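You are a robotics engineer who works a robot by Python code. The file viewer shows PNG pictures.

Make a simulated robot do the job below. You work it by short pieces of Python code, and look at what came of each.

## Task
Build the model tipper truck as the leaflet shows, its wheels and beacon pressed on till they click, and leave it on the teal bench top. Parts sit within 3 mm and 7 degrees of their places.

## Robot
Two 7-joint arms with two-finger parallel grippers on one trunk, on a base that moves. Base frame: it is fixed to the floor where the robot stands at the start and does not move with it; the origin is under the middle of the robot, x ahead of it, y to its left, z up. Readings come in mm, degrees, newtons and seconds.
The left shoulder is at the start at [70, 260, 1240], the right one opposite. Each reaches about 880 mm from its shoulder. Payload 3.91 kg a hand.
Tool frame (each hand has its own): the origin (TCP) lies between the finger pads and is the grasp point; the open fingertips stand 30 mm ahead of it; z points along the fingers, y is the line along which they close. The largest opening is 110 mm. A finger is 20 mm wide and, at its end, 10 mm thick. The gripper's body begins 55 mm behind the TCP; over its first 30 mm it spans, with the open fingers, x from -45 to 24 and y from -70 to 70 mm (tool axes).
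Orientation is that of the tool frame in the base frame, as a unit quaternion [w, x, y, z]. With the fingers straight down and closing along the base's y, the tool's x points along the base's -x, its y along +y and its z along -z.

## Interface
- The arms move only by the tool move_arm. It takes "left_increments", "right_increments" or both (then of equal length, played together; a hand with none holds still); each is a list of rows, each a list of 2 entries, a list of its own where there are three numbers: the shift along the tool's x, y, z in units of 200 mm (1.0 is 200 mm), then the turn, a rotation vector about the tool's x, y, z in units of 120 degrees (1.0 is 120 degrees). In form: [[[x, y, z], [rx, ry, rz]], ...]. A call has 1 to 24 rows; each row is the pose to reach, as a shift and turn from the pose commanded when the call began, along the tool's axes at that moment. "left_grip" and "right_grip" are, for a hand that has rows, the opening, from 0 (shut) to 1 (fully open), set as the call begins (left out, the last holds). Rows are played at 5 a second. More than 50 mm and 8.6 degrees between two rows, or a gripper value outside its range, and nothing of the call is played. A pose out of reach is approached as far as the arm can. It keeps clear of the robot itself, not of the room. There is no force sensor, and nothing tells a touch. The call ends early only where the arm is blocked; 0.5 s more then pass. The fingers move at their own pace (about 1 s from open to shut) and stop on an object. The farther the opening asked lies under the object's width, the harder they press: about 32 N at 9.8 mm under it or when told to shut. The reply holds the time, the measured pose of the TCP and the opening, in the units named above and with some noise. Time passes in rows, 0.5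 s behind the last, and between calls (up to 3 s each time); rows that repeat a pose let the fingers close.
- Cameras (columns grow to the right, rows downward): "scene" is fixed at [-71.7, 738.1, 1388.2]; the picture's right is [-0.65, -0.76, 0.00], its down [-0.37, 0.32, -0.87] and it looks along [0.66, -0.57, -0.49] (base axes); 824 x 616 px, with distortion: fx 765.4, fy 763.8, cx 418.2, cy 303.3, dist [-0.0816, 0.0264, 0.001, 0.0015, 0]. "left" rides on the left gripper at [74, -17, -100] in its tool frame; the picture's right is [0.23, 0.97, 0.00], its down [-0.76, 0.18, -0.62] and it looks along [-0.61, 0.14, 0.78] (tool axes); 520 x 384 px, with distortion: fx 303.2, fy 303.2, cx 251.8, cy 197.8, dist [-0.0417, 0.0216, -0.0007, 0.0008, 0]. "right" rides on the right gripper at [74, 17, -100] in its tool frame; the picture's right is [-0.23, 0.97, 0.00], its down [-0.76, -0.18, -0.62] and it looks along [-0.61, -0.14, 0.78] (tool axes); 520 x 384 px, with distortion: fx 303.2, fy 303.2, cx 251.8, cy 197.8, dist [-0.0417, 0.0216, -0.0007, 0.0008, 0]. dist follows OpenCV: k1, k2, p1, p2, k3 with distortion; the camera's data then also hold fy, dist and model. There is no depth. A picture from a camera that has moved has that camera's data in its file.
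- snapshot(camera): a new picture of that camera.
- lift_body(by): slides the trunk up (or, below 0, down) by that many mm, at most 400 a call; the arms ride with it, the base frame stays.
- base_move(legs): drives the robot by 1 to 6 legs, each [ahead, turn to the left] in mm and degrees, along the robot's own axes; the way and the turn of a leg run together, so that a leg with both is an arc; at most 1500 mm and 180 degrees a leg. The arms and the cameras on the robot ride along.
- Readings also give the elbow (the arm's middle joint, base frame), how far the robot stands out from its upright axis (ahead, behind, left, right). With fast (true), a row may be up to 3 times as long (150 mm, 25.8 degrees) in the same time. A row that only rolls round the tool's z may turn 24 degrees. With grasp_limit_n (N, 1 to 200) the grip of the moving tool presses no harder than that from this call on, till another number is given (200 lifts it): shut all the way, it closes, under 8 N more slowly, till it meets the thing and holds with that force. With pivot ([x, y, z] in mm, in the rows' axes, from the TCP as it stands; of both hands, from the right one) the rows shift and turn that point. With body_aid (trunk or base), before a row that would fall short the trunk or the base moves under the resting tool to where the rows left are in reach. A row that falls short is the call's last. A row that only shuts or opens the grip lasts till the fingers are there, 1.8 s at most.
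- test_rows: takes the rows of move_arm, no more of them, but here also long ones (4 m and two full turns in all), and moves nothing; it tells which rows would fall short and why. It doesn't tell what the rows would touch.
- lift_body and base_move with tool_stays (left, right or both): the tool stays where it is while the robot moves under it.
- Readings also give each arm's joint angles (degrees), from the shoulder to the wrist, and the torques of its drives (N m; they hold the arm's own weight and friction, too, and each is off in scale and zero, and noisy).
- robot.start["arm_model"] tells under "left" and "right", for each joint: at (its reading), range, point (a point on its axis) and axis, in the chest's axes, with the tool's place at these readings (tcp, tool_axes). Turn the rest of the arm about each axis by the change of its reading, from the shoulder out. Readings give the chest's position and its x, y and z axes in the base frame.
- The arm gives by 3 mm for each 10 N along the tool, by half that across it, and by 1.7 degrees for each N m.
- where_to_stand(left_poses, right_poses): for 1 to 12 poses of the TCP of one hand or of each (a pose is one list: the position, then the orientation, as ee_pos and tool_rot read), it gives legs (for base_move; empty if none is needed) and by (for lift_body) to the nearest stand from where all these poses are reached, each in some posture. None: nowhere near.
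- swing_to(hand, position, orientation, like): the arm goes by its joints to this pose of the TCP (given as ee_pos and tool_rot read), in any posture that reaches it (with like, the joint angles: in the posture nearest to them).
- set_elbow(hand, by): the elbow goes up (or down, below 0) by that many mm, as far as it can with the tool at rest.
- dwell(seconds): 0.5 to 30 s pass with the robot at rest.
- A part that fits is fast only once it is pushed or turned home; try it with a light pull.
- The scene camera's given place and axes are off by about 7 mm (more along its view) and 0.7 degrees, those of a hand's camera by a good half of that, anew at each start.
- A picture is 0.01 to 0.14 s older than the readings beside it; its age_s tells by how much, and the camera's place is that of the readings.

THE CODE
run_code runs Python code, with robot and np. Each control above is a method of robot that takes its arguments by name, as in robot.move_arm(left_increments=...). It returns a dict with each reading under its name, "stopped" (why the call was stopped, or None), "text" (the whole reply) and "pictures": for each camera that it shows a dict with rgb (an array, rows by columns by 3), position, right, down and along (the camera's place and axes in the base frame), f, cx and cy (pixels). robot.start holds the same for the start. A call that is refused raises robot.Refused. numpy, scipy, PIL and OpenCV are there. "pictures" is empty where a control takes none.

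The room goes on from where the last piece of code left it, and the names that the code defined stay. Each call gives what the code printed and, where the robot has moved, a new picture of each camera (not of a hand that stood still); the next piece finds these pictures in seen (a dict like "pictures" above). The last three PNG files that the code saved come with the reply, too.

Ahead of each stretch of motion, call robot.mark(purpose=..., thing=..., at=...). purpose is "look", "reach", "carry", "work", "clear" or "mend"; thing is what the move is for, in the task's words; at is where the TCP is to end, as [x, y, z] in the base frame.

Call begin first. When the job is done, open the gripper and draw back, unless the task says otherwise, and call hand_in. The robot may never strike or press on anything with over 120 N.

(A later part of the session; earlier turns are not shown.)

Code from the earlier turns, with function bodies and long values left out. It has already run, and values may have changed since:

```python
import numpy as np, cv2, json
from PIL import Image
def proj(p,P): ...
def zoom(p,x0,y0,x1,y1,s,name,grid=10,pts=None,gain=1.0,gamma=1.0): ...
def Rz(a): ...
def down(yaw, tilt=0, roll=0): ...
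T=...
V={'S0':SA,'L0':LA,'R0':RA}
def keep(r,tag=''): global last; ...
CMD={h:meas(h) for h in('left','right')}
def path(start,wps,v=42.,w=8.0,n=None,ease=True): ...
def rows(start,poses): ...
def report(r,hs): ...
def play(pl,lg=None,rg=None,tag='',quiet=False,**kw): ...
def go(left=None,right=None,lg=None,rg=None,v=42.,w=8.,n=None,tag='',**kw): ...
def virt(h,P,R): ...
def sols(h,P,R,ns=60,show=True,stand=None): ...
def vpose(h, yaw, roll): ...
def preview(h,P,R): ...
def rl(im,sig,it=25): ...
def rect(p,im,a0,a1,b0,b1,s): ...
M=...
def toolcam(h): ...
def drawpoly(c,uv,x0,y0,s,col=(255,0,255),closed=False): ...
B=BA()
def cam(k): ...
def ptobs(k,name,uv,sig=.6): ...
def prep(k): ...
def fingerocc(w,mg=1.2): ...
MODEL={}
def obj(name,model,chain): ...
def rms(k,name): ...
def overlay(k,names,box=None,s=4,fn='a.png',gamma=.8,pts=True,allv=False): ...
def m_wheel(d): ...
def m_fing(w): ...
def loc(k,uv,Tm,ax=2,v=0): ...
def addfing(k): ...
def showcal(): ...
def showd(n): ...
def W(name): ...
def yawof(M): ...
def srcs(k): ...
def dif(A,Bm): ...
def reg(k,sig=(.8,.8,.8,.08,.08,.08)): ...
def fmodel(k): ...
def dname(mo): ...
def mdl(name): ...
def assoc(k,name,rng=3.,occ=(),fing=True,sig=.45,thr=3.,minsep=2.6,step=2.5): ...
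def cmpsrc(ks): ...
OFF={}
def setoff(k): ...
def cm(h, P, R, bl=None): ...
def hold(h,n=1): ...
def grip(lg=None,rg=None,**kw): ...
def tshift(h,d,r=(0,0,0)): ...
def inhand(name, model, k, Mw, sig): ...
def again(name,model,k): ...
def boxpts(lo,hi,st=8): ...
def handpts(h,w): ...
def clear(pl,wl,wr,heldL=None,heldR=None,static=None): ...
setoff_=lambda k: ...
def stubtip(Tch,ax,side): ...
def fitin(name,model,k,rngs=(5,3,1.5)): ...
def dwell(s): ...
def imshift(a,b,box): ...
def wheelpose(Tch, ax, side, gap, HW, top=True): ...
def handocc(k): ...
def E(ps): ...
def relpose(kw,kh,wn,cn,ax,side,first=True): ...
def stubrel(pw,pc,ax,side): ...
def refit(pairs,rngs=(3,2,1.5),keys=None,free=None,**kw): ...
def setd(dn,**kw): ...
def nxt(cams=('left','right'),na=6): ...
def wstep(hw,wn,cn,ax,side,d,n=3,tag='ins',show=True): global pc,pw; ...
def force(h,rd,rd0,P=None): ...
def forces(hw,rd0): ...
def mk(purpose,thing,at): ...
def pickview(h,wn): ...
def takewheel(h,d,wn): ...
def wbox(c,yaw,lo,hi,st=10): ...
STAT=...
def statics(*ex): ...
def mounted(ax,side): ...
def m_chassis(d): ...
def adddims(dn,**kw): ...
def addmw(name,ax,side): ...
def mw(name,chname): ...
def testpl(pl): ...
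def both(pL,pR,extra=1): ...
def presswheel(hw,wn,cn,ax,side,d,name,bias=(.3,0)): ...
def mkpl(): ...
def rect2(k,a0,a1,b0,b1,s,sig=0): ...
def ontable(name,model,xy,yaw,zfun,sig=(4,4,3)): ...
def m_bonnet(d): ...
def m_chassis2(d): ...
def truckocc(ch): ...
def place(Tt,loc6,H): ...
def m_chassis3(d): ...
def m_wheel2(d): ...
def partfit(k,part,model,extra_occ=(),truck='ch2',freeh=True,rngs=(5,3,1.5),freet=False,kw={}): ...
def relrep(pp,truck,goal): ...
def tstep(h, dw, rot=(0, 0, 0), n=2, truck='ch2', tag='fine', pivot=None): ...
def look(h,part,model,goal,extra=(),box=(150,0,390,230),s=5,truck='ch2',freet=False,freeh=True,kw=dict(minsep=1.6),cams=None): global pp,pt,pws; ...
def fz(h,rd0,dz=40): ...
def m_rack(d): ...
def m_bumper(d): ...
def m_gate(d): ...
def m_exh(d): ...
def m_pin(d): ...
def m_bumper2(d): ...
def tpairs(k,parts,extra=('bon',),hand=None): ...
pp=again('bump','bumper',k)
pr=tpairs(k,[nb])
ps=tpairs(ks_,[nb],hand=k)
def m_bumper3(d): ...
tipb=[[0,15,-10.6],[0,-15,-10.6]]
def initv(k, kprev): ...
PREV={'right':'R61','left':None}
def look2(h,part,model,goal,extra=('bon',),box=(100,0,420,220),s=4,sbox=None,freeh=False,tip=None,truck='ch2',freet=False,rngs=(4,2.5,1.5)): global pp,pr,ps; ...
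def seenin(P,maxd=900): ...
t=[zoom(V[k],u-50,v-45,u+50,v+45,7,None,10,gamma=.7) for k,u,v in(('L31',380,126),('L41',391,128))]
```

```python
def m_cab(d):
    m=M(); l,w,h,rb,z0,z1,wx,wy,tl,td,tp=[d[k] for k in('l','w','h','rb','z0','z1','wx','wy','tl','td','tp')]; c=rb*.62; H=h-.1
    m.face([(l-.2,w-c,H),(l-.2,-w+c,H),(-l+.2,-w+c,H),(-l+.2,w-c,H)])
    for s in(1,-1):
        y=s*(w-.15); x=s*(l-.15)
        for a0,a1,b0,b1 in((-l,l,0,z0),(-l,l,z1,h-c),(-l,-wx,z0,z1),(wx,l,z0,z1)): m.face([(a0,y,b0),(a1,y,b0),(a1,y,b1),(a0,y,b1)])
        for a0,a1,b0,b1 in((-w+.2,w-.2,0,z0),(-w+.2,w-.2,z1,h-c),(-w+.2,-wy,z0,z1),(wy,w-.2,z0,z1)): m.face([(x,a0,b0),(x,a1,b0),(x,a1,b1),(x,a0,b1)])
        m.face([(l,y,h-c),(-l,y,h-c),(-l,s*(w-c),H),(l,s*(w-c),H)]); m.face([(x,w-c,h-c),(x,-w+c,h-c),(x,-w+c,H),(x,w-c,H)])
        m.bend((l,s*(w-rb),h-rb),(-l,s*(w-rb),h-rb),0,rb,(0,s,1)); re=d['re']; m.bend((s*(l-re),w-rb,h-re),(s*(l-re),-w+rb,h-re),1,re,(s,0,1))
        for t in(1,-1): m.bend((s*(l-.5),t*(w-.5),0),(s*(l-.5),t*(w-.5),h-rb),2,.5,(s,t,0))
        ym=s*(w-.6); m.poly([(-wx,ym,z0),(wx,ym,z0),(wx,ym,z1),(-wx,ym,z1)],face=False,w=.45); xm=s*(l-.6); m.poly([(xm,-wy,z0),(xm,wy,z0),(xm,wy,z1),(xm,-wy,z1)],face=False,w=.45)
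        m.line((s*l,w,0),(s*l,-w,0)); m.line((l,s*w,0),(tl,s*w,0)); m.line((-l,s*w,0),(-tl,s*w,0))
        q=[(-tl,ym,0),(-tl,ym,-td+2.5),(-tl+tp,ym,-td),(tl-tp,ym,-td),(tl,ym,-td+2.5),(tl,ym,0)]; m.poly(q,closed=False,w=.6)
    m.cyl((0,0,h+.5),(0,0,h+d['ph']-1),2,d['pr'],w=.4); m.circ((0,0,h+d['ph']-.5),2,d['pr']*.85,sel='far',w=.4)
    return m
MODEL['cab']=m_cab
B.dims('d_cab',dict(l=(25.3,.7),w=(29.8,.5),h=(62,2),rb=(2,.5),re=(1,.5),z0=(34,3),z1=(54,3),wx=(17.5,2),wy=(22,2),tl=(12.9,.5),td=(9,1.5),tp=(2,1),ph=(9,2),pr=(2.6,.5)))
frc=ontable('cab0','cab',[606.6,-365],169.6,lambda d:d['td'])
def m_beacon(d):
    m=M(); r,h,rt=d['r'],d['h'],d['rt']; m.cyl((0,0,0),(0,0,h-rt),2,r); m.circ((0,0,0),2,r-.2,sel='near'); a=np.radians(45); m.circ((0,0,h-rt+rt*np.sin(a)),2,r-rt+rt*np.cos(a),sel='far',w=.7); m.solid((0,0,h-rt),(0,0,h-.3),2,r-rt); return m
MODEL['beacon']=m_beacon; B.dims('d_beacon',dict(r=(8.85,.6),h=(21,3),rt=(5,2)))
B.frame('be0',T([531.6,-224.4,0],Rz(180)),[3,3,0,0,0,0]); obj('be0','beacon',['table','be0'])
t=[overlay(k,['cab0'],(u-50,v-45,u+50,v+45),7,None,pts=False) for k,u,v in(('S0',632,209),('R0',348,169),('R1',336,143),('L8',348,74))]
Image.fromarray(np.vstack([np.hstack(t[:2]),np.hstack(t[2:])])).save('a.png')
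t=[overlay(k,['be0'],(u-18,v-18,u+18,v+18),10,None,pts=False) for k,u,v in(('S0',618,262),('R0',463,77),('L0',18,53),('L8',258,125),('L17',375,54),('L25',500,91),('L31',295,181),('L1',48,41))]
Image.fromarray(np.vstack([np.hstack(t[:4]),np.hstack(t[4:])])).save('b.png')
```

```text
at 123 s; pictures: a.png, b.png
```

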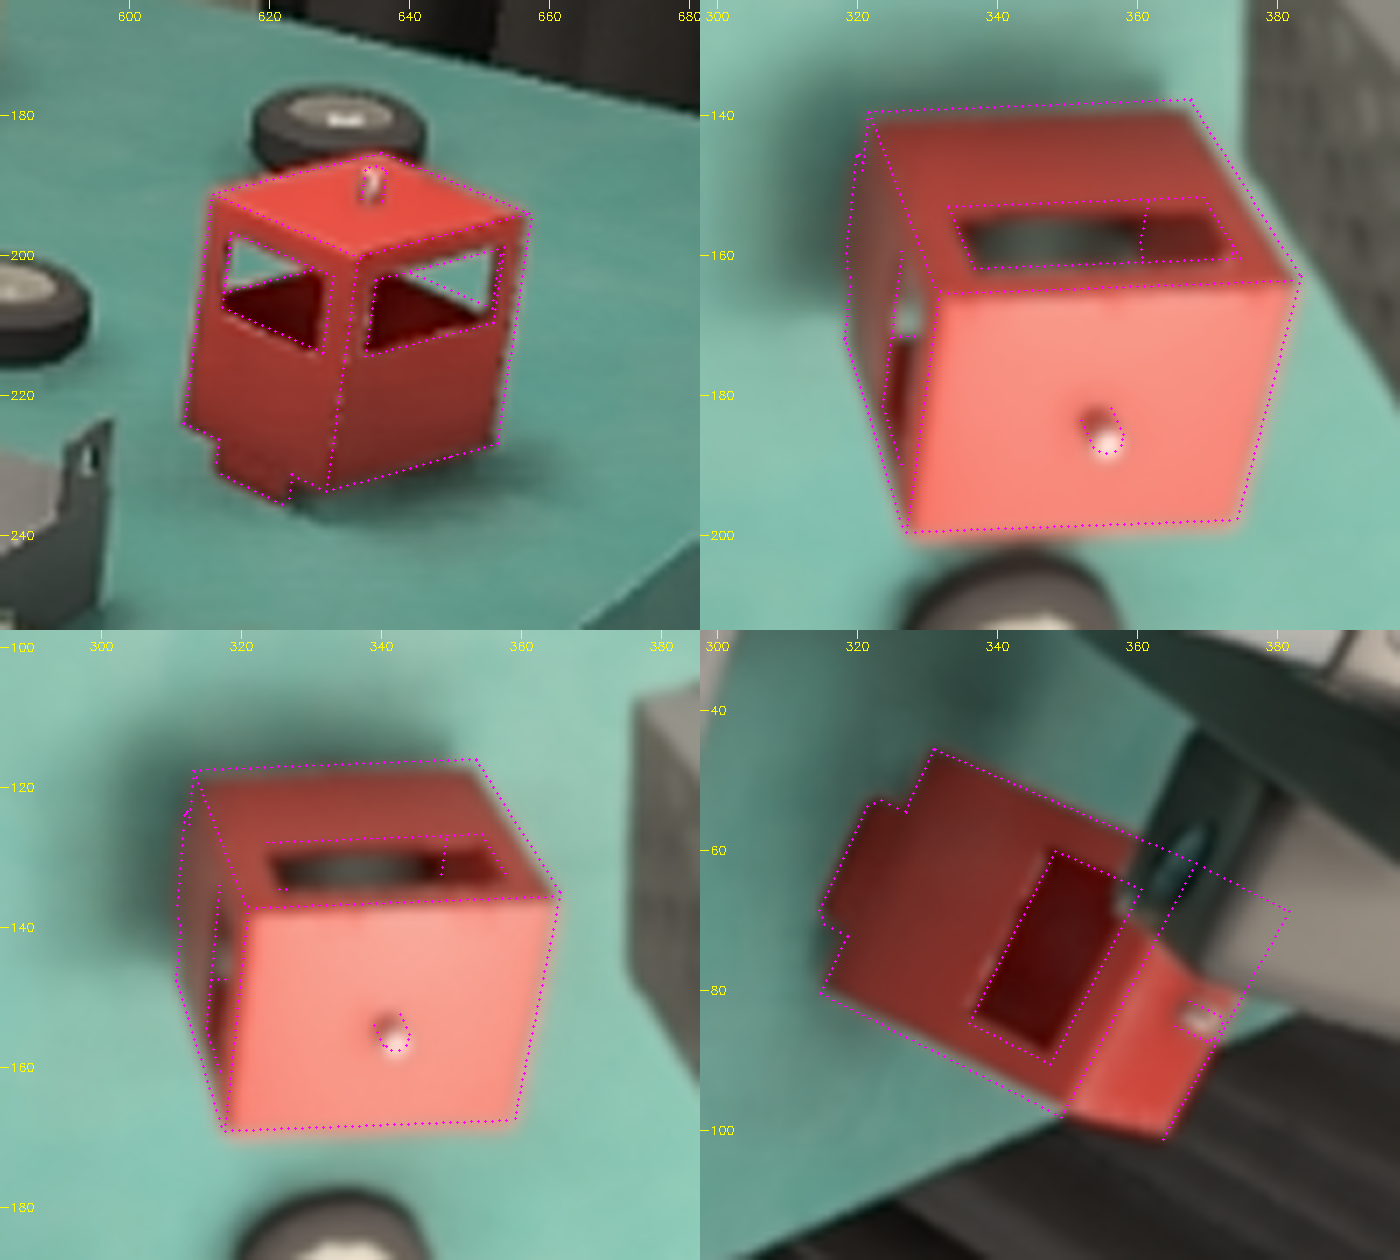

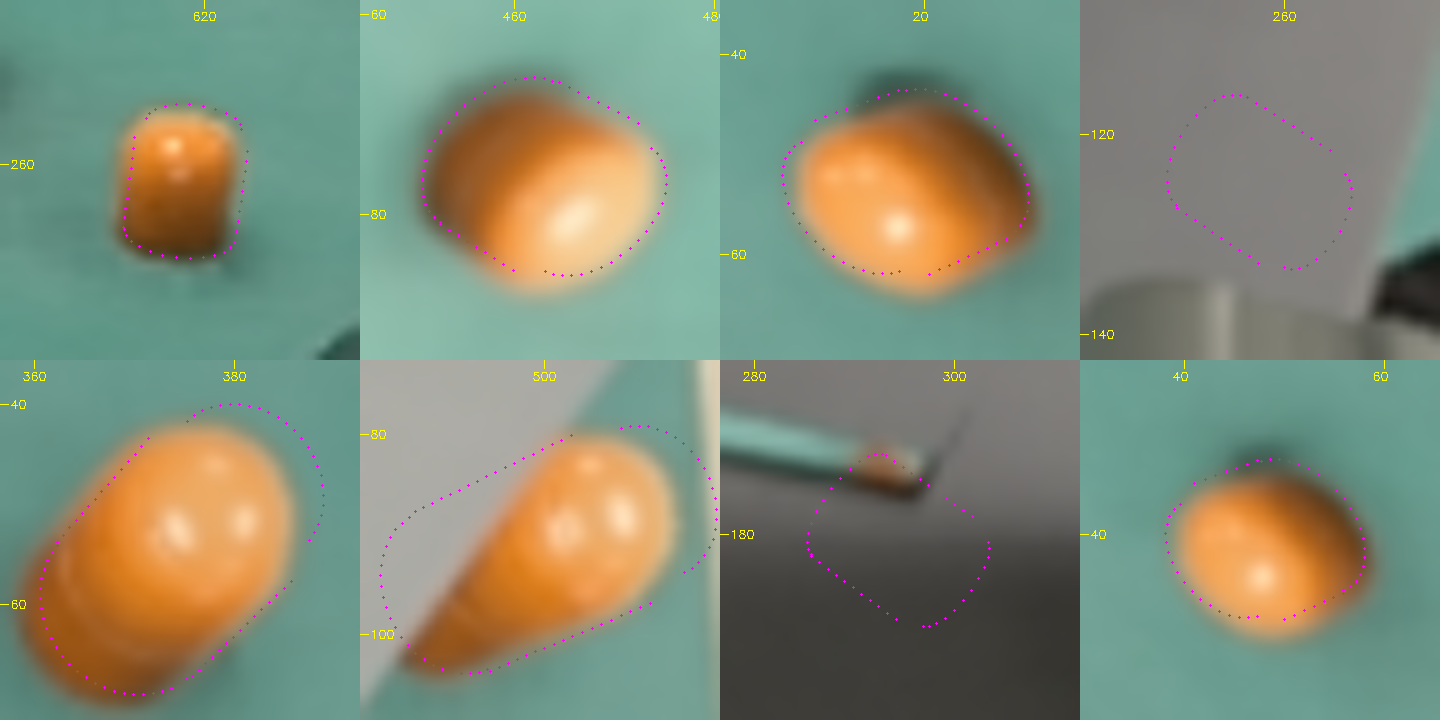

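```python
cp=[(k,'cab0') for k in('S0','R0','R1')]
refit(cp,(2.5,1.5,1.5),keys=E(cp)+['cab0_on'],free=frc,minsep=1.8,step=1.5); print(to6(W('cab0'))[:3],B.x['cab0'],B.sd('cab0'),[rms(*p) for p in cp]); showd('d_cab')
bp=[(k,'be0') for k in('S0','R0','R1','L0','L1','L17','L13')]
refit(bp,(3,2,1.5),keys=E(bp),free=['be0','d_beacon'],minsep=1.,step=1.); print(W('be0')[:3,3],B.sd('be0'),[rms(*p) for p in bp]); showd('d_beacon')
t=[overlay(k,['be0'],(u-18,v-18,u+18,v+18),10,None,pts=False) for k,u,v in(('S0',618,262),('R0',463,77),('L0',18,53),('L13',362,47),('L17',375,54),('L25',500,91),('R1',434,61),('L1',48,41))]
Image.fromarray(np.vstack([np.hstack(t[:4]),np.hstack(t[4:])])).save('b.png')
```

```text
[ 607.99 -365.09  868.86] [-1.38 -0.16  0.    0.    0.    0.34] [0.11 0.07 0.   0.   0.   0.2 ] [(193, 0.42), (232, 0.26), (192, 0.31)]
d_cab {'l': '24.94(0.11)', 'w': '29.57(0.09)', 'h': '62.70(0.27)', 'rb': '1.98(0.38)', 're': '-0.34(0.39)', 'z0': '34.55(0.35)', 'z1': '53.20(0.40)', 'wx': '16.16(0.74)', 'wy': '21.52(0.42)', 'tl': '12.90(0.50)', 'td': '8.44(0.23)', 'tp': '2.00(1.00)', 'ph': '8.35(0.86)', 'pr': '2.51(0.44)'}
[ 533.03 -223.72  860.39] [0.05 0.06 0.   0.   0.   0.  ] [(35, 0.53), (59, 0.54), (47, 0.43), (56, 0.33), (48, 0.25), (73, 0.55), (67, 0.76)]
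d_beacon {'r': '9.00(0.04)', 'h': '16.94(0.36)', 'rt': '2.39(0.48)'}
at 123 s; pictures: b.png
```

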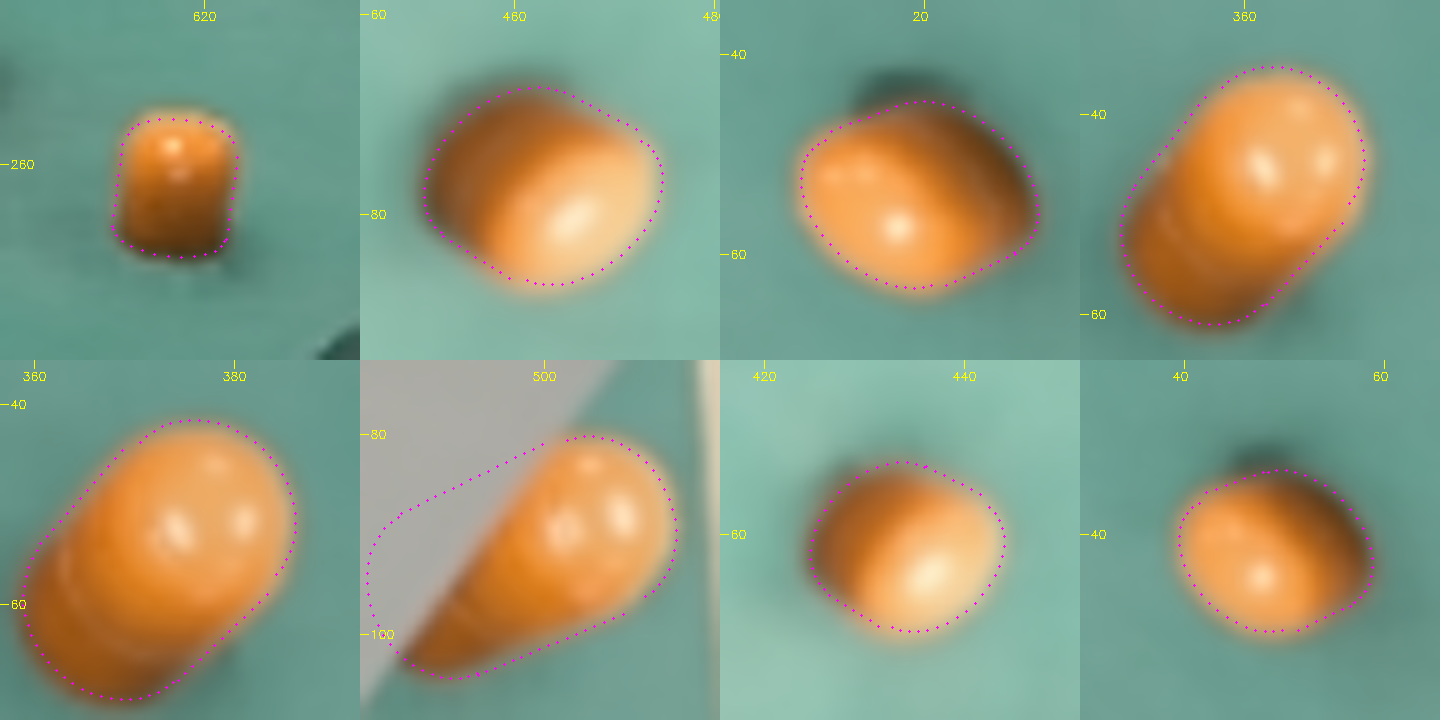

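```python
B.frame('o_bump',T([-4.1,0,0],np.eye(3)),[.5,.5,.5,.5,3,.5]); obj('bum','bumper',['ch2','o_bump'])
STAT['bumper']=ap(W('bum'),boxpts([-.6,-46,-27],[8.4,46,1.2],4))
P0,R0_=CMD['right']
pA=hold('right',2)+path(CMD['right'],[(P0+[-1,0,58],R0_)],n=3,ease=False)
Wc=W('cab0'); Pg=ap(Wc,[[0,0,52]])[0]; Rg=down(169.95); OFF['right']=np.array([0.5,0,0.3,0,0,0])
pB=path(pA[-1],[cm('right',Pg+[0,0,68],Rg,30),cm('right',Pg+[0,0,22],Rg)],v=42,w=8); pB+=path(pB[-1],[cm('right',Pg,Rg)],n=2,ease=False); pB+=[pB[-1]]
print(np.array([p[0] for p in pA+pB]).round(0).T); testpl({'right':pA+pB}); clear({'right':pA+pB},104,82,static=statics())
```

```text
[[ 543.  543.  542.  542.  542.  546.  553.  560.  567.  575.  582.  589.  596.  603.  607.  607.  607.  607.  607.]
 [  -2.   -2.   -2.   -2.   -2.  -24.  -64. -103. -143. -183. -223. -263. -303. -343. -365. -365. -365. -365. -365.]
 [ 925.  925.  944.  964.  983.  983.  984.  985.  985.  986.  986.  987.  988.  988.  961.  943.  932.  921.  921.]]
19 rows: every row is in reach
LR gap / height L / height R / static L,R
[[147 147 146 145 145 156 183 207 231 257 286 317 351 386 409 412 414 416 416]
 [122 122 122 122 122 122 122 122 122 122 122 122 122 122 122 122 122 122 122]
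 [ 34  34  53  72  92  92  93  94  94  95  96  96  97  97  70  52  41  30  30]
 [ 44  44  44  44  44  44  44  44  44  44  44  44  44  44  44  44  44  44  44]
 [  1   1   7  18  26  19  19  35  62  75  56  21  15  15  11  11  11  11  11]]
at 123 s; pictures: scene
```

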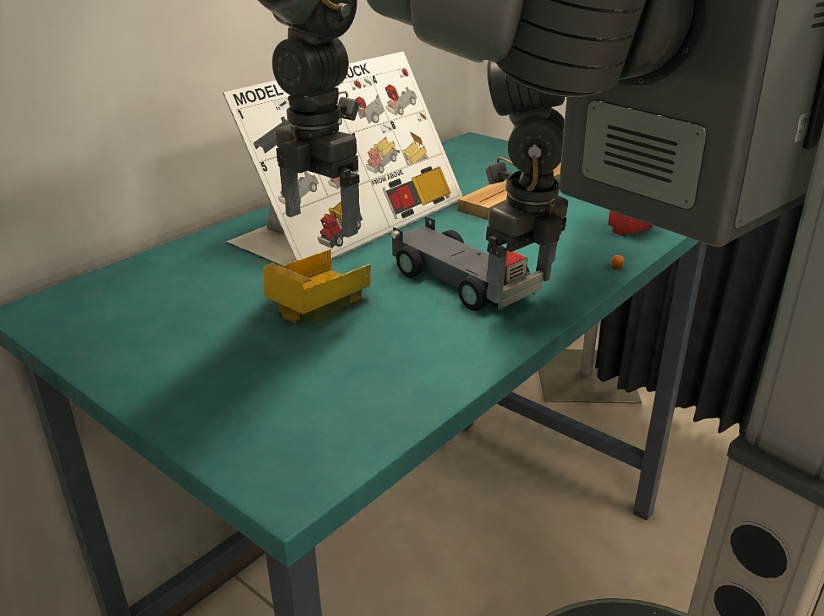

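```python
mk('clear','bumper',pA[-1][0]); r=play({'right':pA},rg=104,tag='clear bumper',quiet=True)
i=nxt(('right','scene'),6); kA=i
pB=path(CMD['right'],[cm('right',Pg+[0,12,68],Rg,8),cm('right',Pg+[0,0,58],Rg)],v=42,w=8); pB+=path(pB[-1],[cm('right',Pg,Rg)],v=24); pB+=[pB[-1]]
print(np.array([p[0] for p in pB]).round(0).T)
overlay('R%d'%i,['ch2','bon','bum'],(100,0,420,220),4,'a.png',pts=False); overlay('S%d'%i,['ch2','bon','bum'],(470,230,570,320),10,'b.png',pts=False)
```

```text
[[ 546.  553.  561.  569.  576.  584.  592.  599.  607.  607.  607.  607.  607.  607.  607.]
 [ -24.  -65. -105. -146. -187. -227. -268. -309. -349. -365. -365. -365. -365. -365. -365.]
 [ 983.  984.  985.  985.  986.  987.  987.  988.  988.  979.  968.  949.  929.  921.  921.]]
at 125 s; pictures: scene, right, a.png, b.png
```

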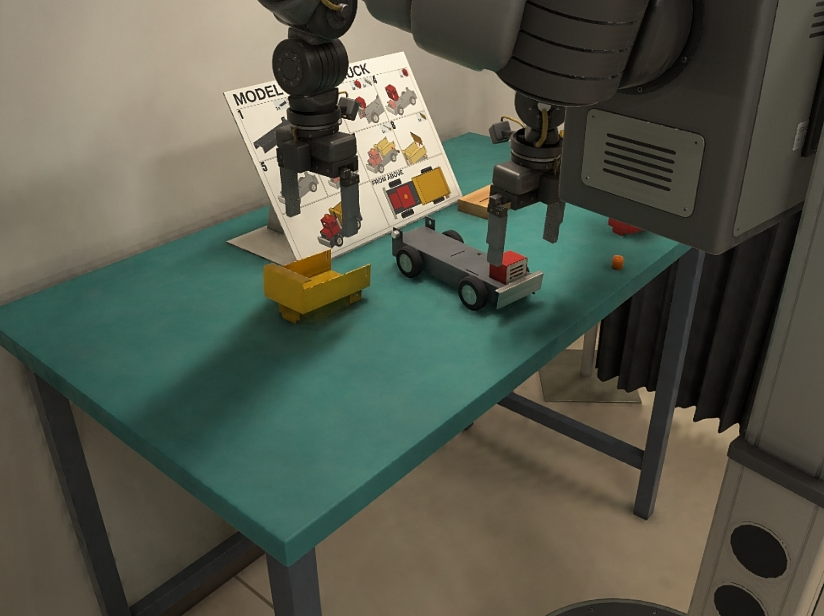

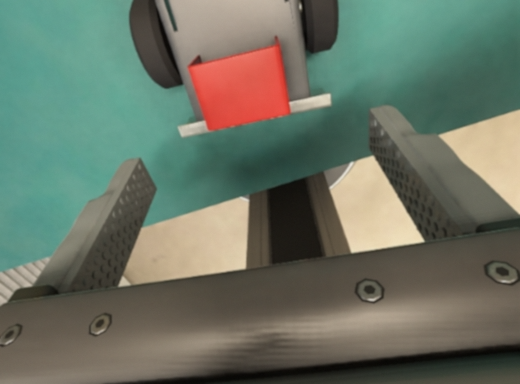

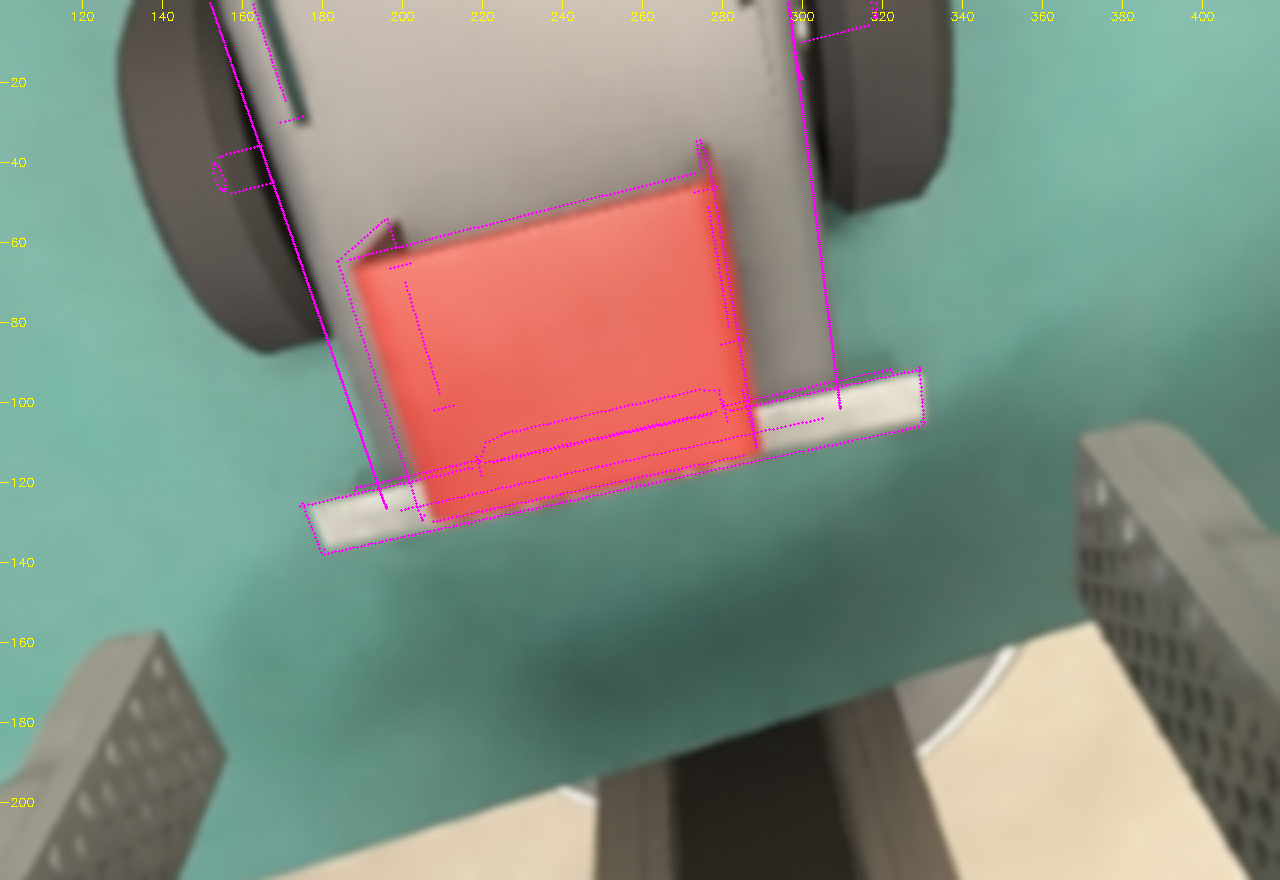

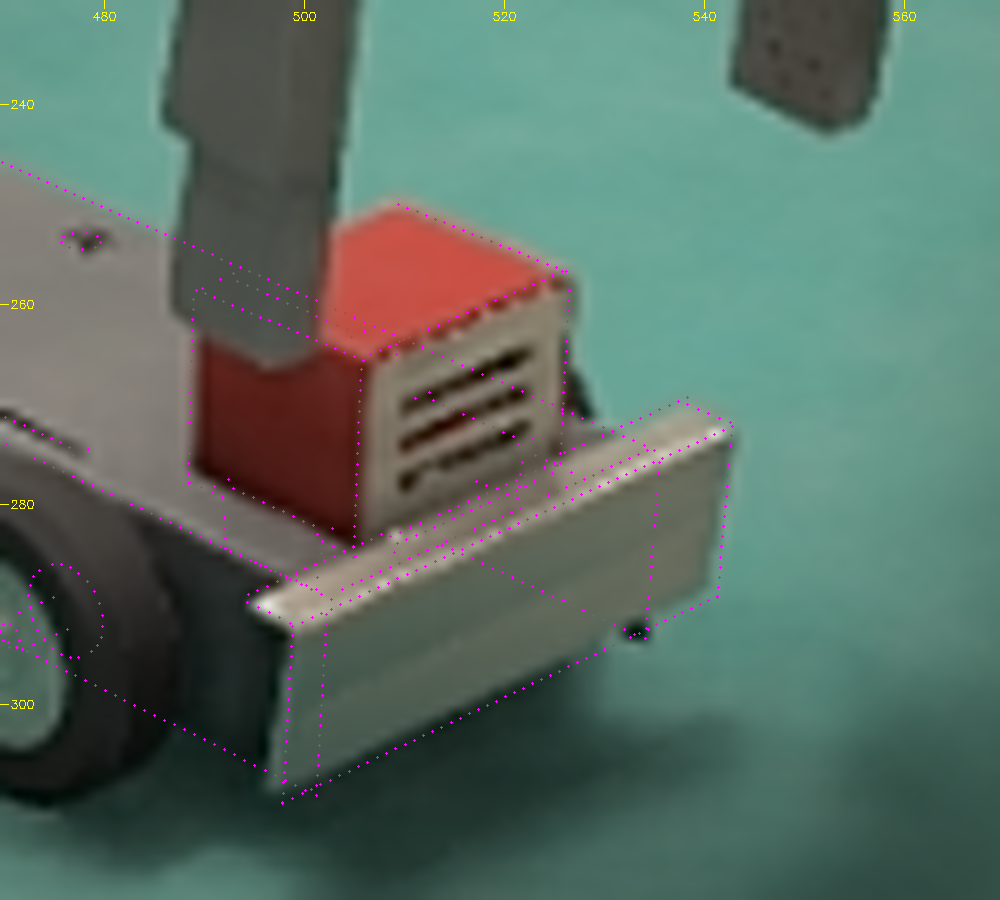

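```python
k='R%d'%kA; ks_='S%d'%kA; EX=('bon','bum')
pr=tpairs(k,[],EX); ps=tpairs(ks_,[],EX,hand=k); tr=[p for p in pr if p[1]!='bum']
refit(tr,(5,3,1.5),keys=E(tr),free=['v_'+k],minsep=1.6)
B.sg['o_bump'][:]=[1,.7,1.5,1,5,1]; B.x['o_bump'][4]=3
refit(pr+ps,(2.5,1.5,1.5),keys=E(pr+ps),free=['v_'+k,'o_bump'],minsep=1.6,step=1.5)
print(to6(B.F(['o_bump'])),B.sd('o_bump'),rms(k,'bum'),rms(ks_,'bum'),B.x['v_'+k])
overlay(ks_,['ch2','bum'],(480,255,555,320),14,'b.png',pts=False)
```

```text
[-4.55 -0.42 -0.43 -0.09  5.9  -0.28] [0.1  0.1  0.16 0.26 0.42 0.13] (83, 0.31) (87, 0.31) [ 1.26 -0.86 -0.89  0.03 -0.15 -0.01]
at 125 s; pictures: b.png
```

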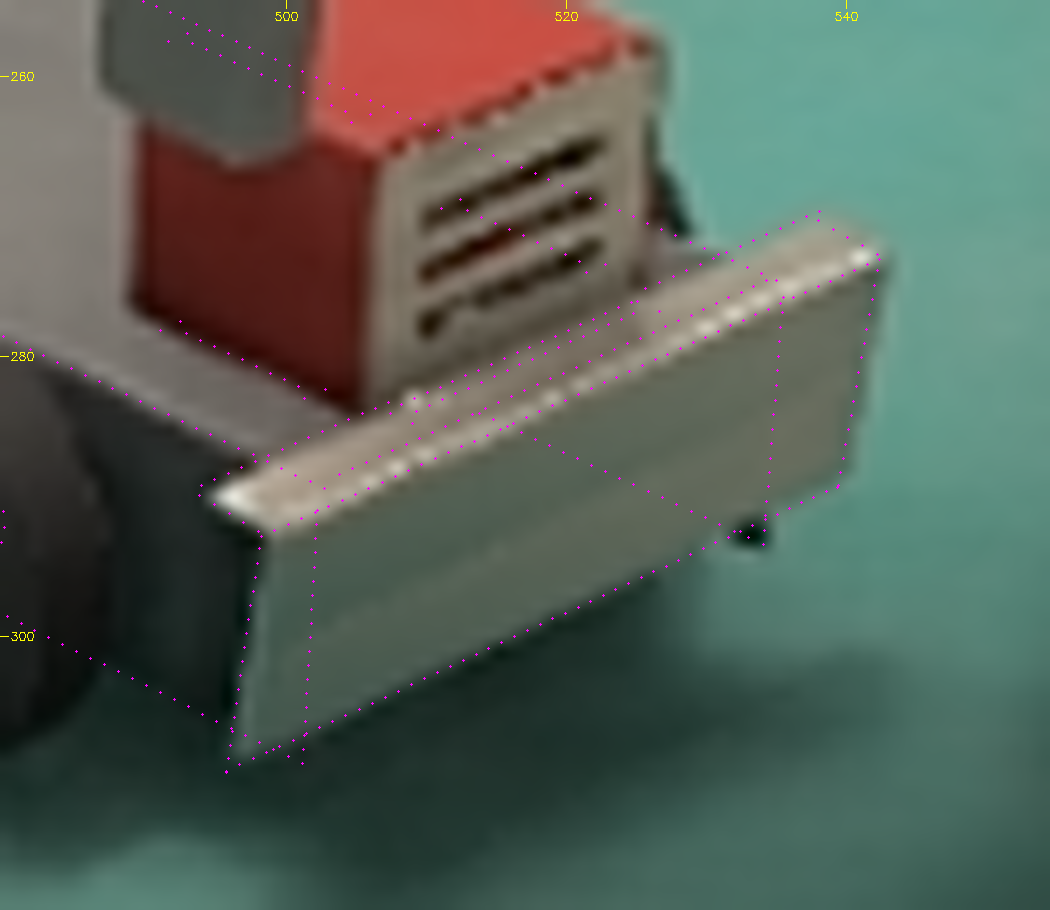

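```python
mk('reach','cab',Pg); r=play({'right':pB},rg=78,tag='reach cab')
i=nxt(('right',),8); k='R%d'%i; q=(k,'cab0')
refit([q],(5,3,1.5),keys=E([q]),free=['v_'+k],minsep=1.6); H=inv(B.F(['v_'+k]))@W('cab0'); print(k,to6(H),rms(*q),B.x['v_'+k])
overlay(k,['cab0'],(100,0,420,280),4,'a.png')
```

```text
right pos [ 605.9 -365.   919.8] err(tool) [-1.57  0.2   0.76] rot [ 0.11 -0.01  0.16] grip 78.1 q [92.0, 55.1, -124.2, 122.1, -61.0, -15.6, -17.2]
t 128.4 stopped None chest [222.1, 0.4, 1309.4]
R64 [   2.33   -0.96   51.29   -0.08 -179.95    0.44] (341, 0.61) [ 0.09  0.09 -0.28  0.19  0.04 -0.15]
at 128 s; pictures: scene, right, a.png
```

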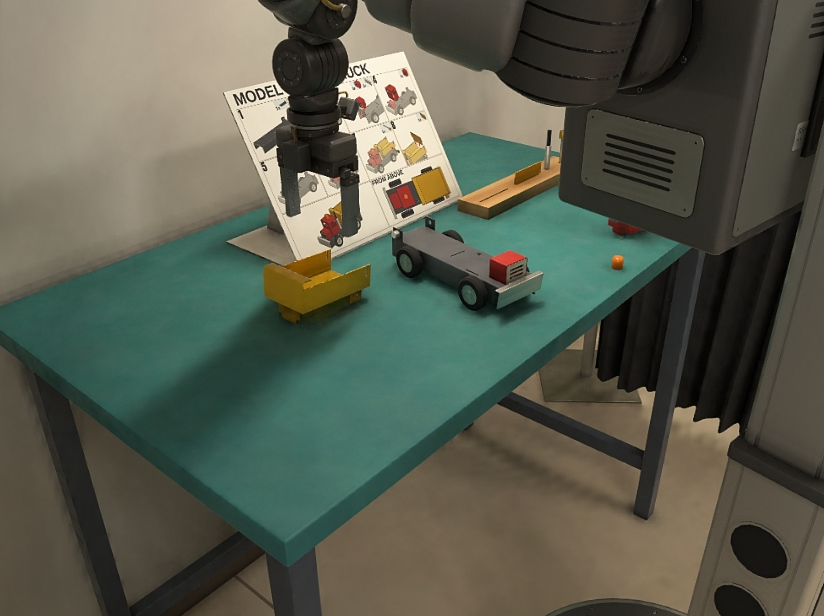

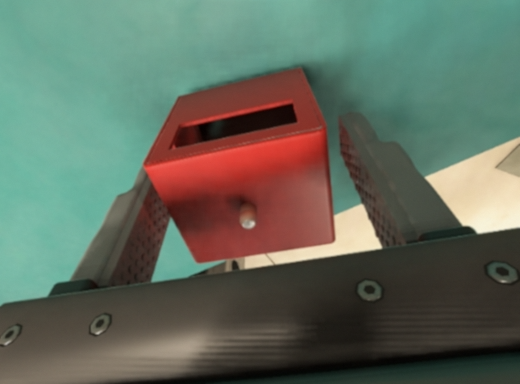

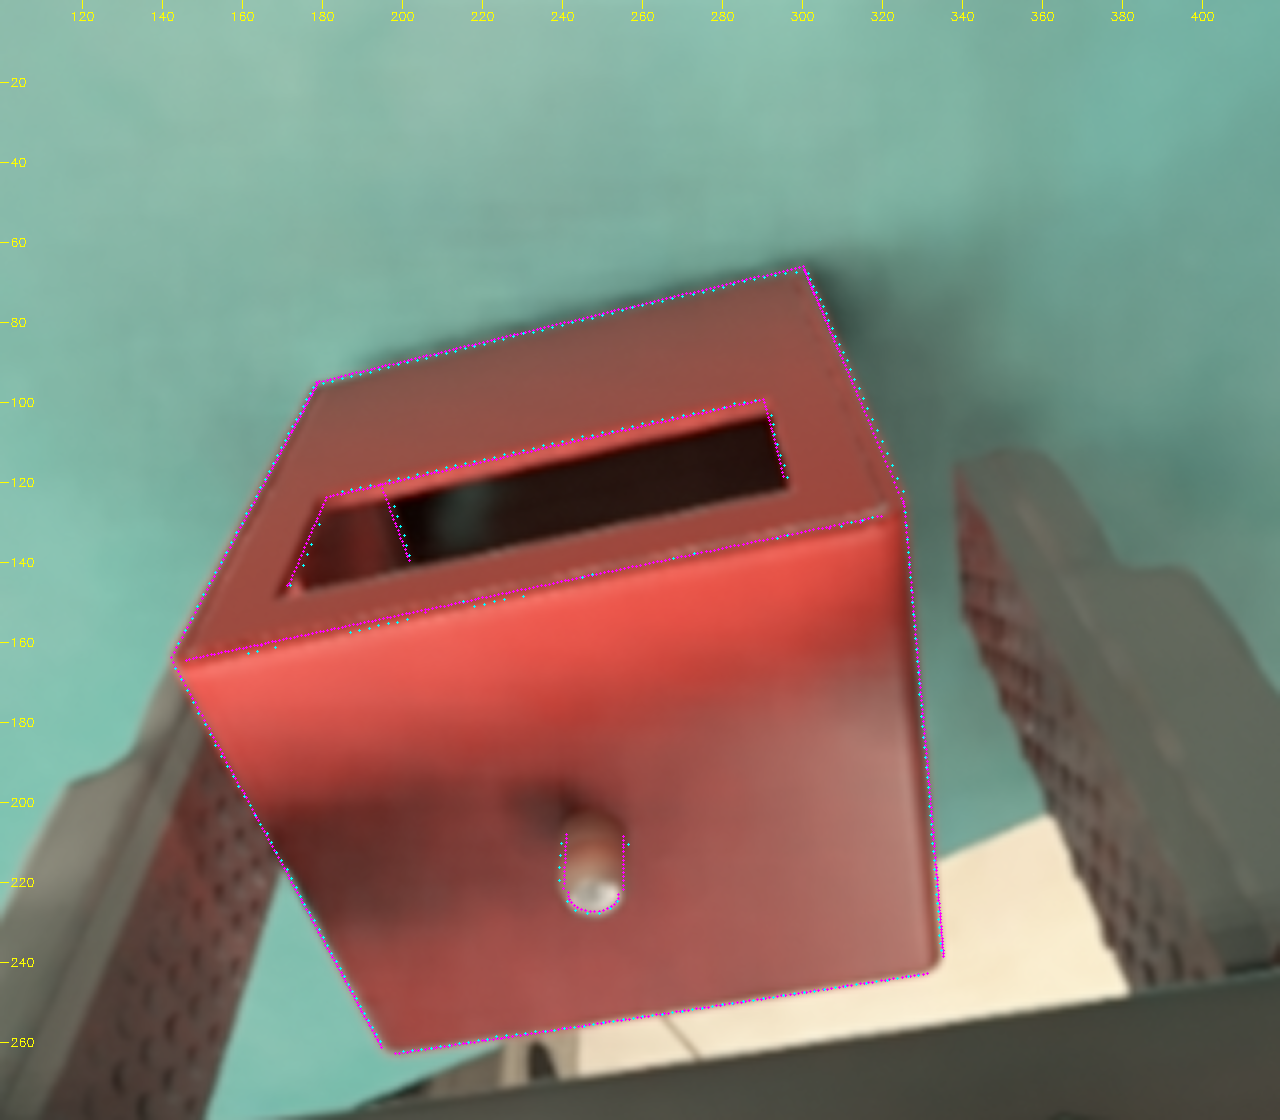

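```python
r=play({'right':hold('right',3)},rg=0,tag='grip cab')
i=nxt(('right',),8); kg='R%d'%i
def m_cab2(d):
    m=m_cab(d); l,wy,wx,z0,z1,w=d['l'],d['wy'],d['wx'],d['z0'],d['z1'],d['w']
    m.L=[L for L in m.L if abs(L[3]-.45)>1e-6]
    for s in(1,-1):
        for t in (0,): 
            m.line((s*l,-wy,z1),(s*l,wy,z1),w=.6); m.line((s*(l-1.2),-wy,z0),(s*(l-1.2),wy,z0),w=.4); m.line((-wx,s*w,z1),(wx,s*w,z1),w=.5); m.line((-wx,s*(w-1.2),z0),(wx,s*(w-1.2),z0),w=.4)
        for t in(1,-1): m.line((s*(l-.6),t*wy,z0),(s*(l-.6),t*wy,z1),w=.3); m.line((t*wx,s*(w-.6),z0),(t*wx,s*(w-.6),z1),w=.3)
    return m
MODEL['cab']=m_cab2; setd('d_cab',re=(.5,.15))
cp=[(k,'cab0') for k in('S0','R0','R1','R64')]
refit(cp,(2.5,1.5,1.5),keys=E(cp)+['cab0_on'],free=frc+['v_R64','v_R0','v_R1'],minsep=1.8,step=1.5); print(to6(W('cab0'))[:3],B.x['cab0'],[rms(*p) for p in cp],B.x['v_R64'],B.x['v_R0']); showd('d_cab')
H=inv(B.F(['v_R64']))@W('cab0'); print(to6(H)); H[1,3]=0
B.frame('h_cab',H,[1.5,.5,1.,.4,1.5,.5]); p=fitin('cab','cab',kg,(4,2,1.5)); print(to6(B.F(['h_cab'])),B.sd('h_cab'))
overlay(kg,[p[1]],(120,40,360,280),5,'a.png')
```

```text
right pos [ 605.4 -364.8  919.9] err(tool) [-2.1   0.09  0.66] rot [ 0.11 -0.01  0.16] grip 58.8 q [92.0, 55.0, -124.1, 122.1, -61.1, -15.6, -17.1]
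t 129.7 stopped None chest [221.8, 0.2, 1309.4]
[ 607.24 -364.6   869.1 ] [-0.56 -0.51  0.    0.    0.    0.14] [(190, 0.27), (235, 0.34), (196, 0.38), (716, 0.27)] [-0.43 -0.14 -0.28  0.2  -0.12 -0.04] [ 0.55 -0.11  0.34  0.    0.08  0.01]
d_cab {'l': '24.97(0.08)', 'w': '29.85(0.06)', 'h': '62.62(0.22)', 'rb': '3.33(0.22)', 're': '0.40(0.14)', 'z0': '35.10(0.25)', 'z1': '54.04(0.20)', 'wx': '16.23(0.97)', 'wy': '22.01(0.13)', 'tl': '12.90(0.50)', 'td': '8.69(0.27)', 'tp': '2.00(1.00)', 'ph': '7.76(0.27)', 'pr': '2.83(0.14)'}
[   2.18   -1.08   51.04    0.07 -179.79    0.45]
R65 cab in tool [ 2.28  0.25 50.82] rot [0.09 0.01 0.05] (367, 0.23)
[   2.28    0.25   50.82   -0.   -179.78    0.6 ] [0.05 0.07 0.06 0.08 0.06 0.09]
at 130 s; pictures: scene, right, a.png
```

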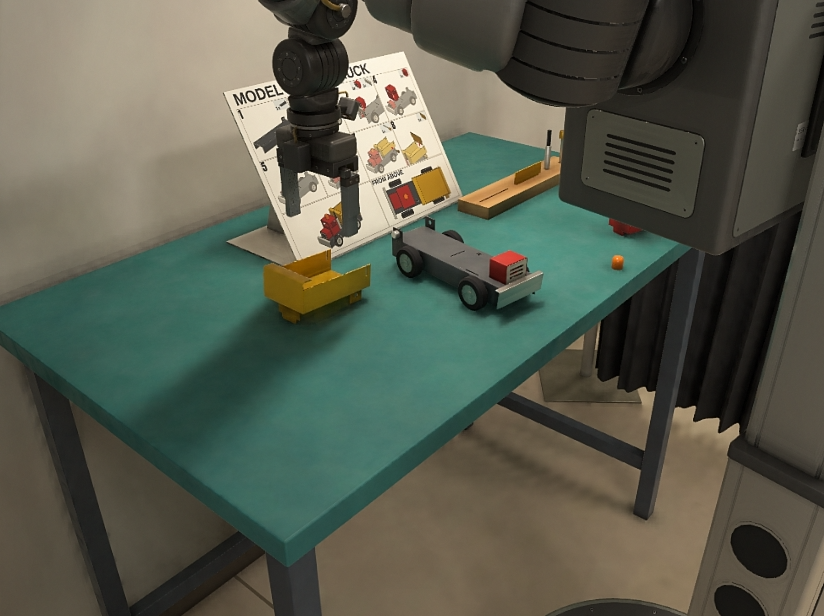

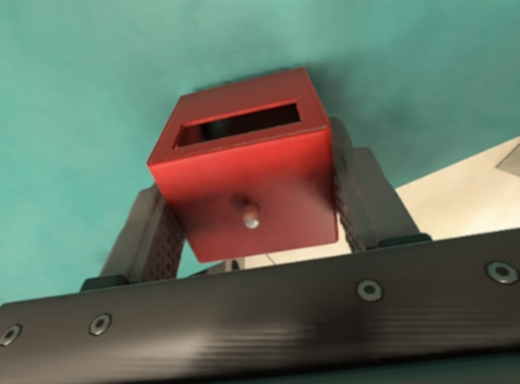

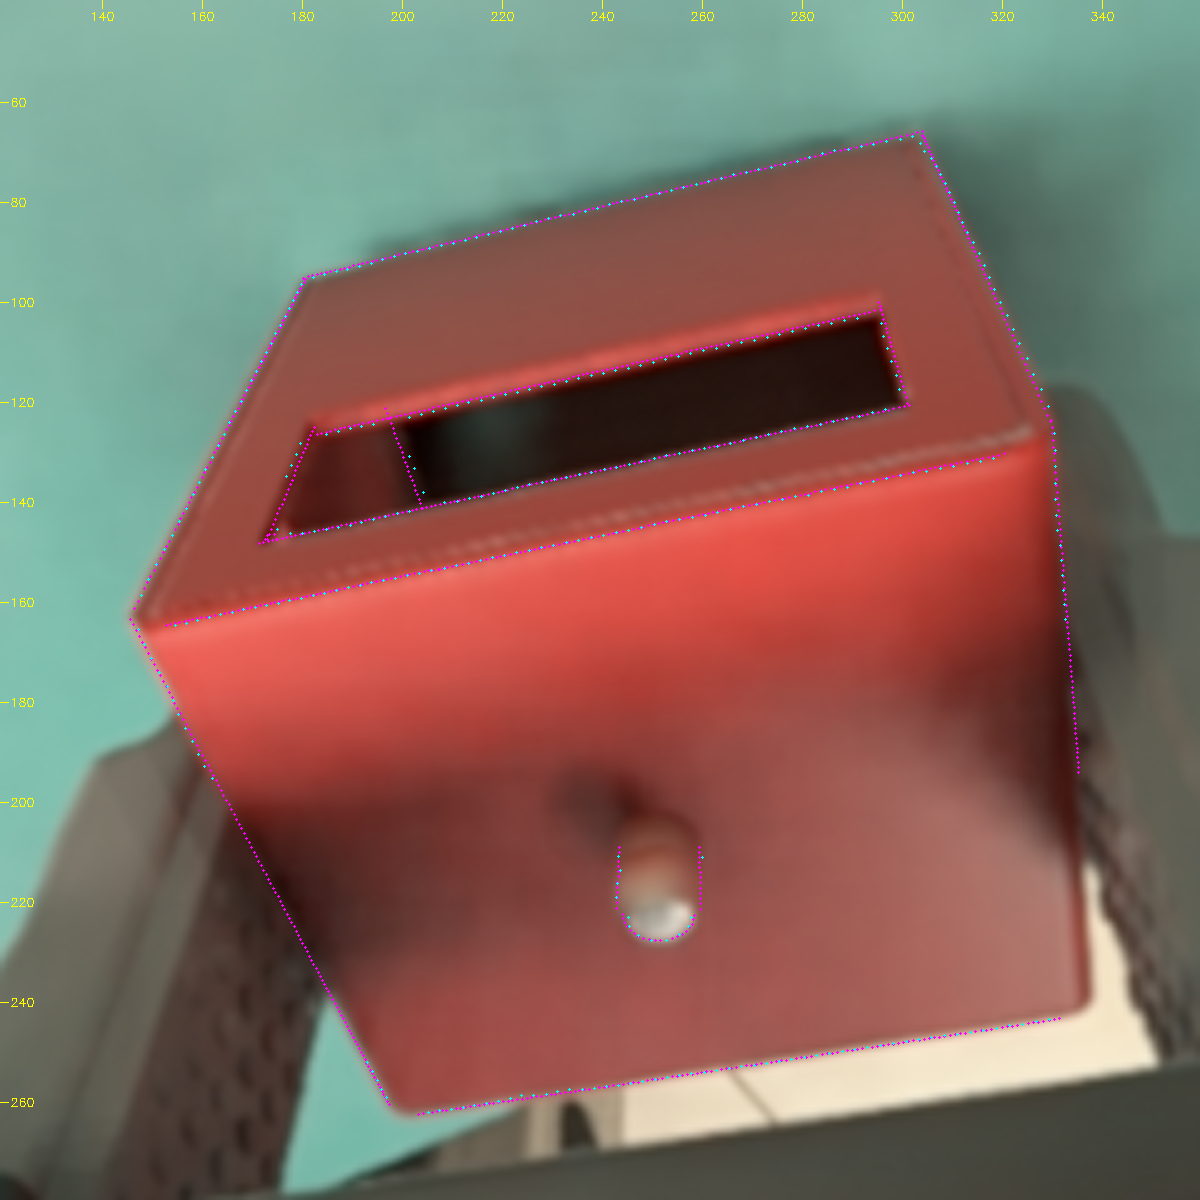

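```python
Hc=B.F(['h_cab']); GC=[-66.86,0,0]; OFF['right']=np.array([0.5,.3,0,0,0,0])
Ph,Rh=place(W('ch2'),[GC[0]-2.5,0,15.5],Hc); print(Ph)
P0,R0_=CMD['right']
p1=path(CMD['right'],[(P0+[0,0,16],R0_)],n=1,ease=False)
p2=path(p1[-1],[(P0+[2,45,72],R0_,30),cm('right',Ph+[5,-25,24],Rh,10),cm('right',Ph+[2,0,15],Rh)],v=36,w=8)
p3=path(p2[-1],[cm('right',Ph,Rh)],n=2,ease=False)
pl={'right':p1+p2+p3+[p3[-1]]}; print(np.array([p[0] for p in pl['right']]).round(0).T); testpl(pl)
heldc=ap(Hc,np.vstack([boxpts([-25,-30,0],[25,30,63],4),boxpts([-13,-30,-9],[13,30,0],4)]))
clear(pl,104,59,heldR=heldc,static=statics('cab'))
```

```text
[611.44  -0.53 971.93]
[[ 607.  608.  609.  610.  611.  612.  612.  613.  614.  615.  615.  615.  613.  612.  611.  611.]
 [-365. -353. -330. -298. -263. -227. -192. -157. -121.  -86.  -51.  -16.   -1.   -1.   -1.   -1.]
 [ 937.  952.  978.  992.  993.  994.  994.  994.  995.  995.  996.  992.  987.  979.  972.  972.]]
16 rows: every row is in reach
LR gap / height L / height R / static L,R
[[413 399 373 341 308 274 242 211 182 153 126 105  92  93  93  93]
 [122 122 122 122 122 122 122 122 122 122 122 122 122 122 122 122]
 [ 16  31  58  72  73  73  74  74  75  75  75  72  67  59  52  52]
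 [ 44  44  44  44  44  44  44  44  44  44  44  44  44  44  44  44]
 [109 100  92  83  77  75  75  78  47  27  12   9   5   4   3   3]]
at 130 s; pictures: scene
```

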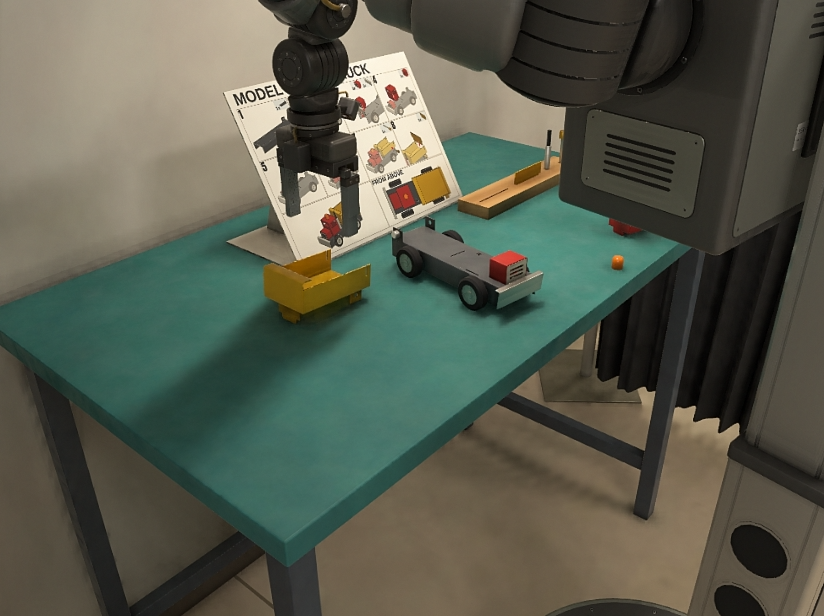

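```python
mk('carry','cab',Ph+[-2.5,0,-15.5]); r=play(pl,tag='carry cab')
PREV['right']=None; tipc=[[10,29.2,-8.7],[-10,29.2,-8.7],[10,-29.2,-8.7],[-10,-29.2,-8.7]]
e=look2('right','cab','cab',GC,extra=EX,box=(100,0,400,280),sbox=(440,190,550,310),tip=tipc,freeh=True,rngs=(5,3,1.5))
```

```text
right pos [611.2  -0.9 973.1] err(tool) [ 0.26  0.06 -1.17] rot [ 0.04 -0.07  0.23] grip 58.8 q [94.5, -3.0, -111.2, 109.8, -68.0, -2.8, 21.1]
t 133.1 stopped None chest [221.6, 0.2, 1308.4]
R66 part - goal (truck axes) [-2.73  0.45 17.37  0.04  0.09 -0.04] tool move [-2.65 -0.29 17.39] (622, 0.31) (154, 0.1)
  scene rms (115, 0.46) (163, 0.3)
  tip(s) in truck [[-59.58  29.65   8.68]
 [-79.58  29.66   8.71]
 [-59.62 -28.75   8.64]
 [-79.62 -28.74   8.67]]
  read-cmd [ 0.26 -0.07  1.17] fit-cmd [ 0.56 -0.04  1.69] grip 58.8
at 133 s; pictures: scene, right, a.png, b.png
```

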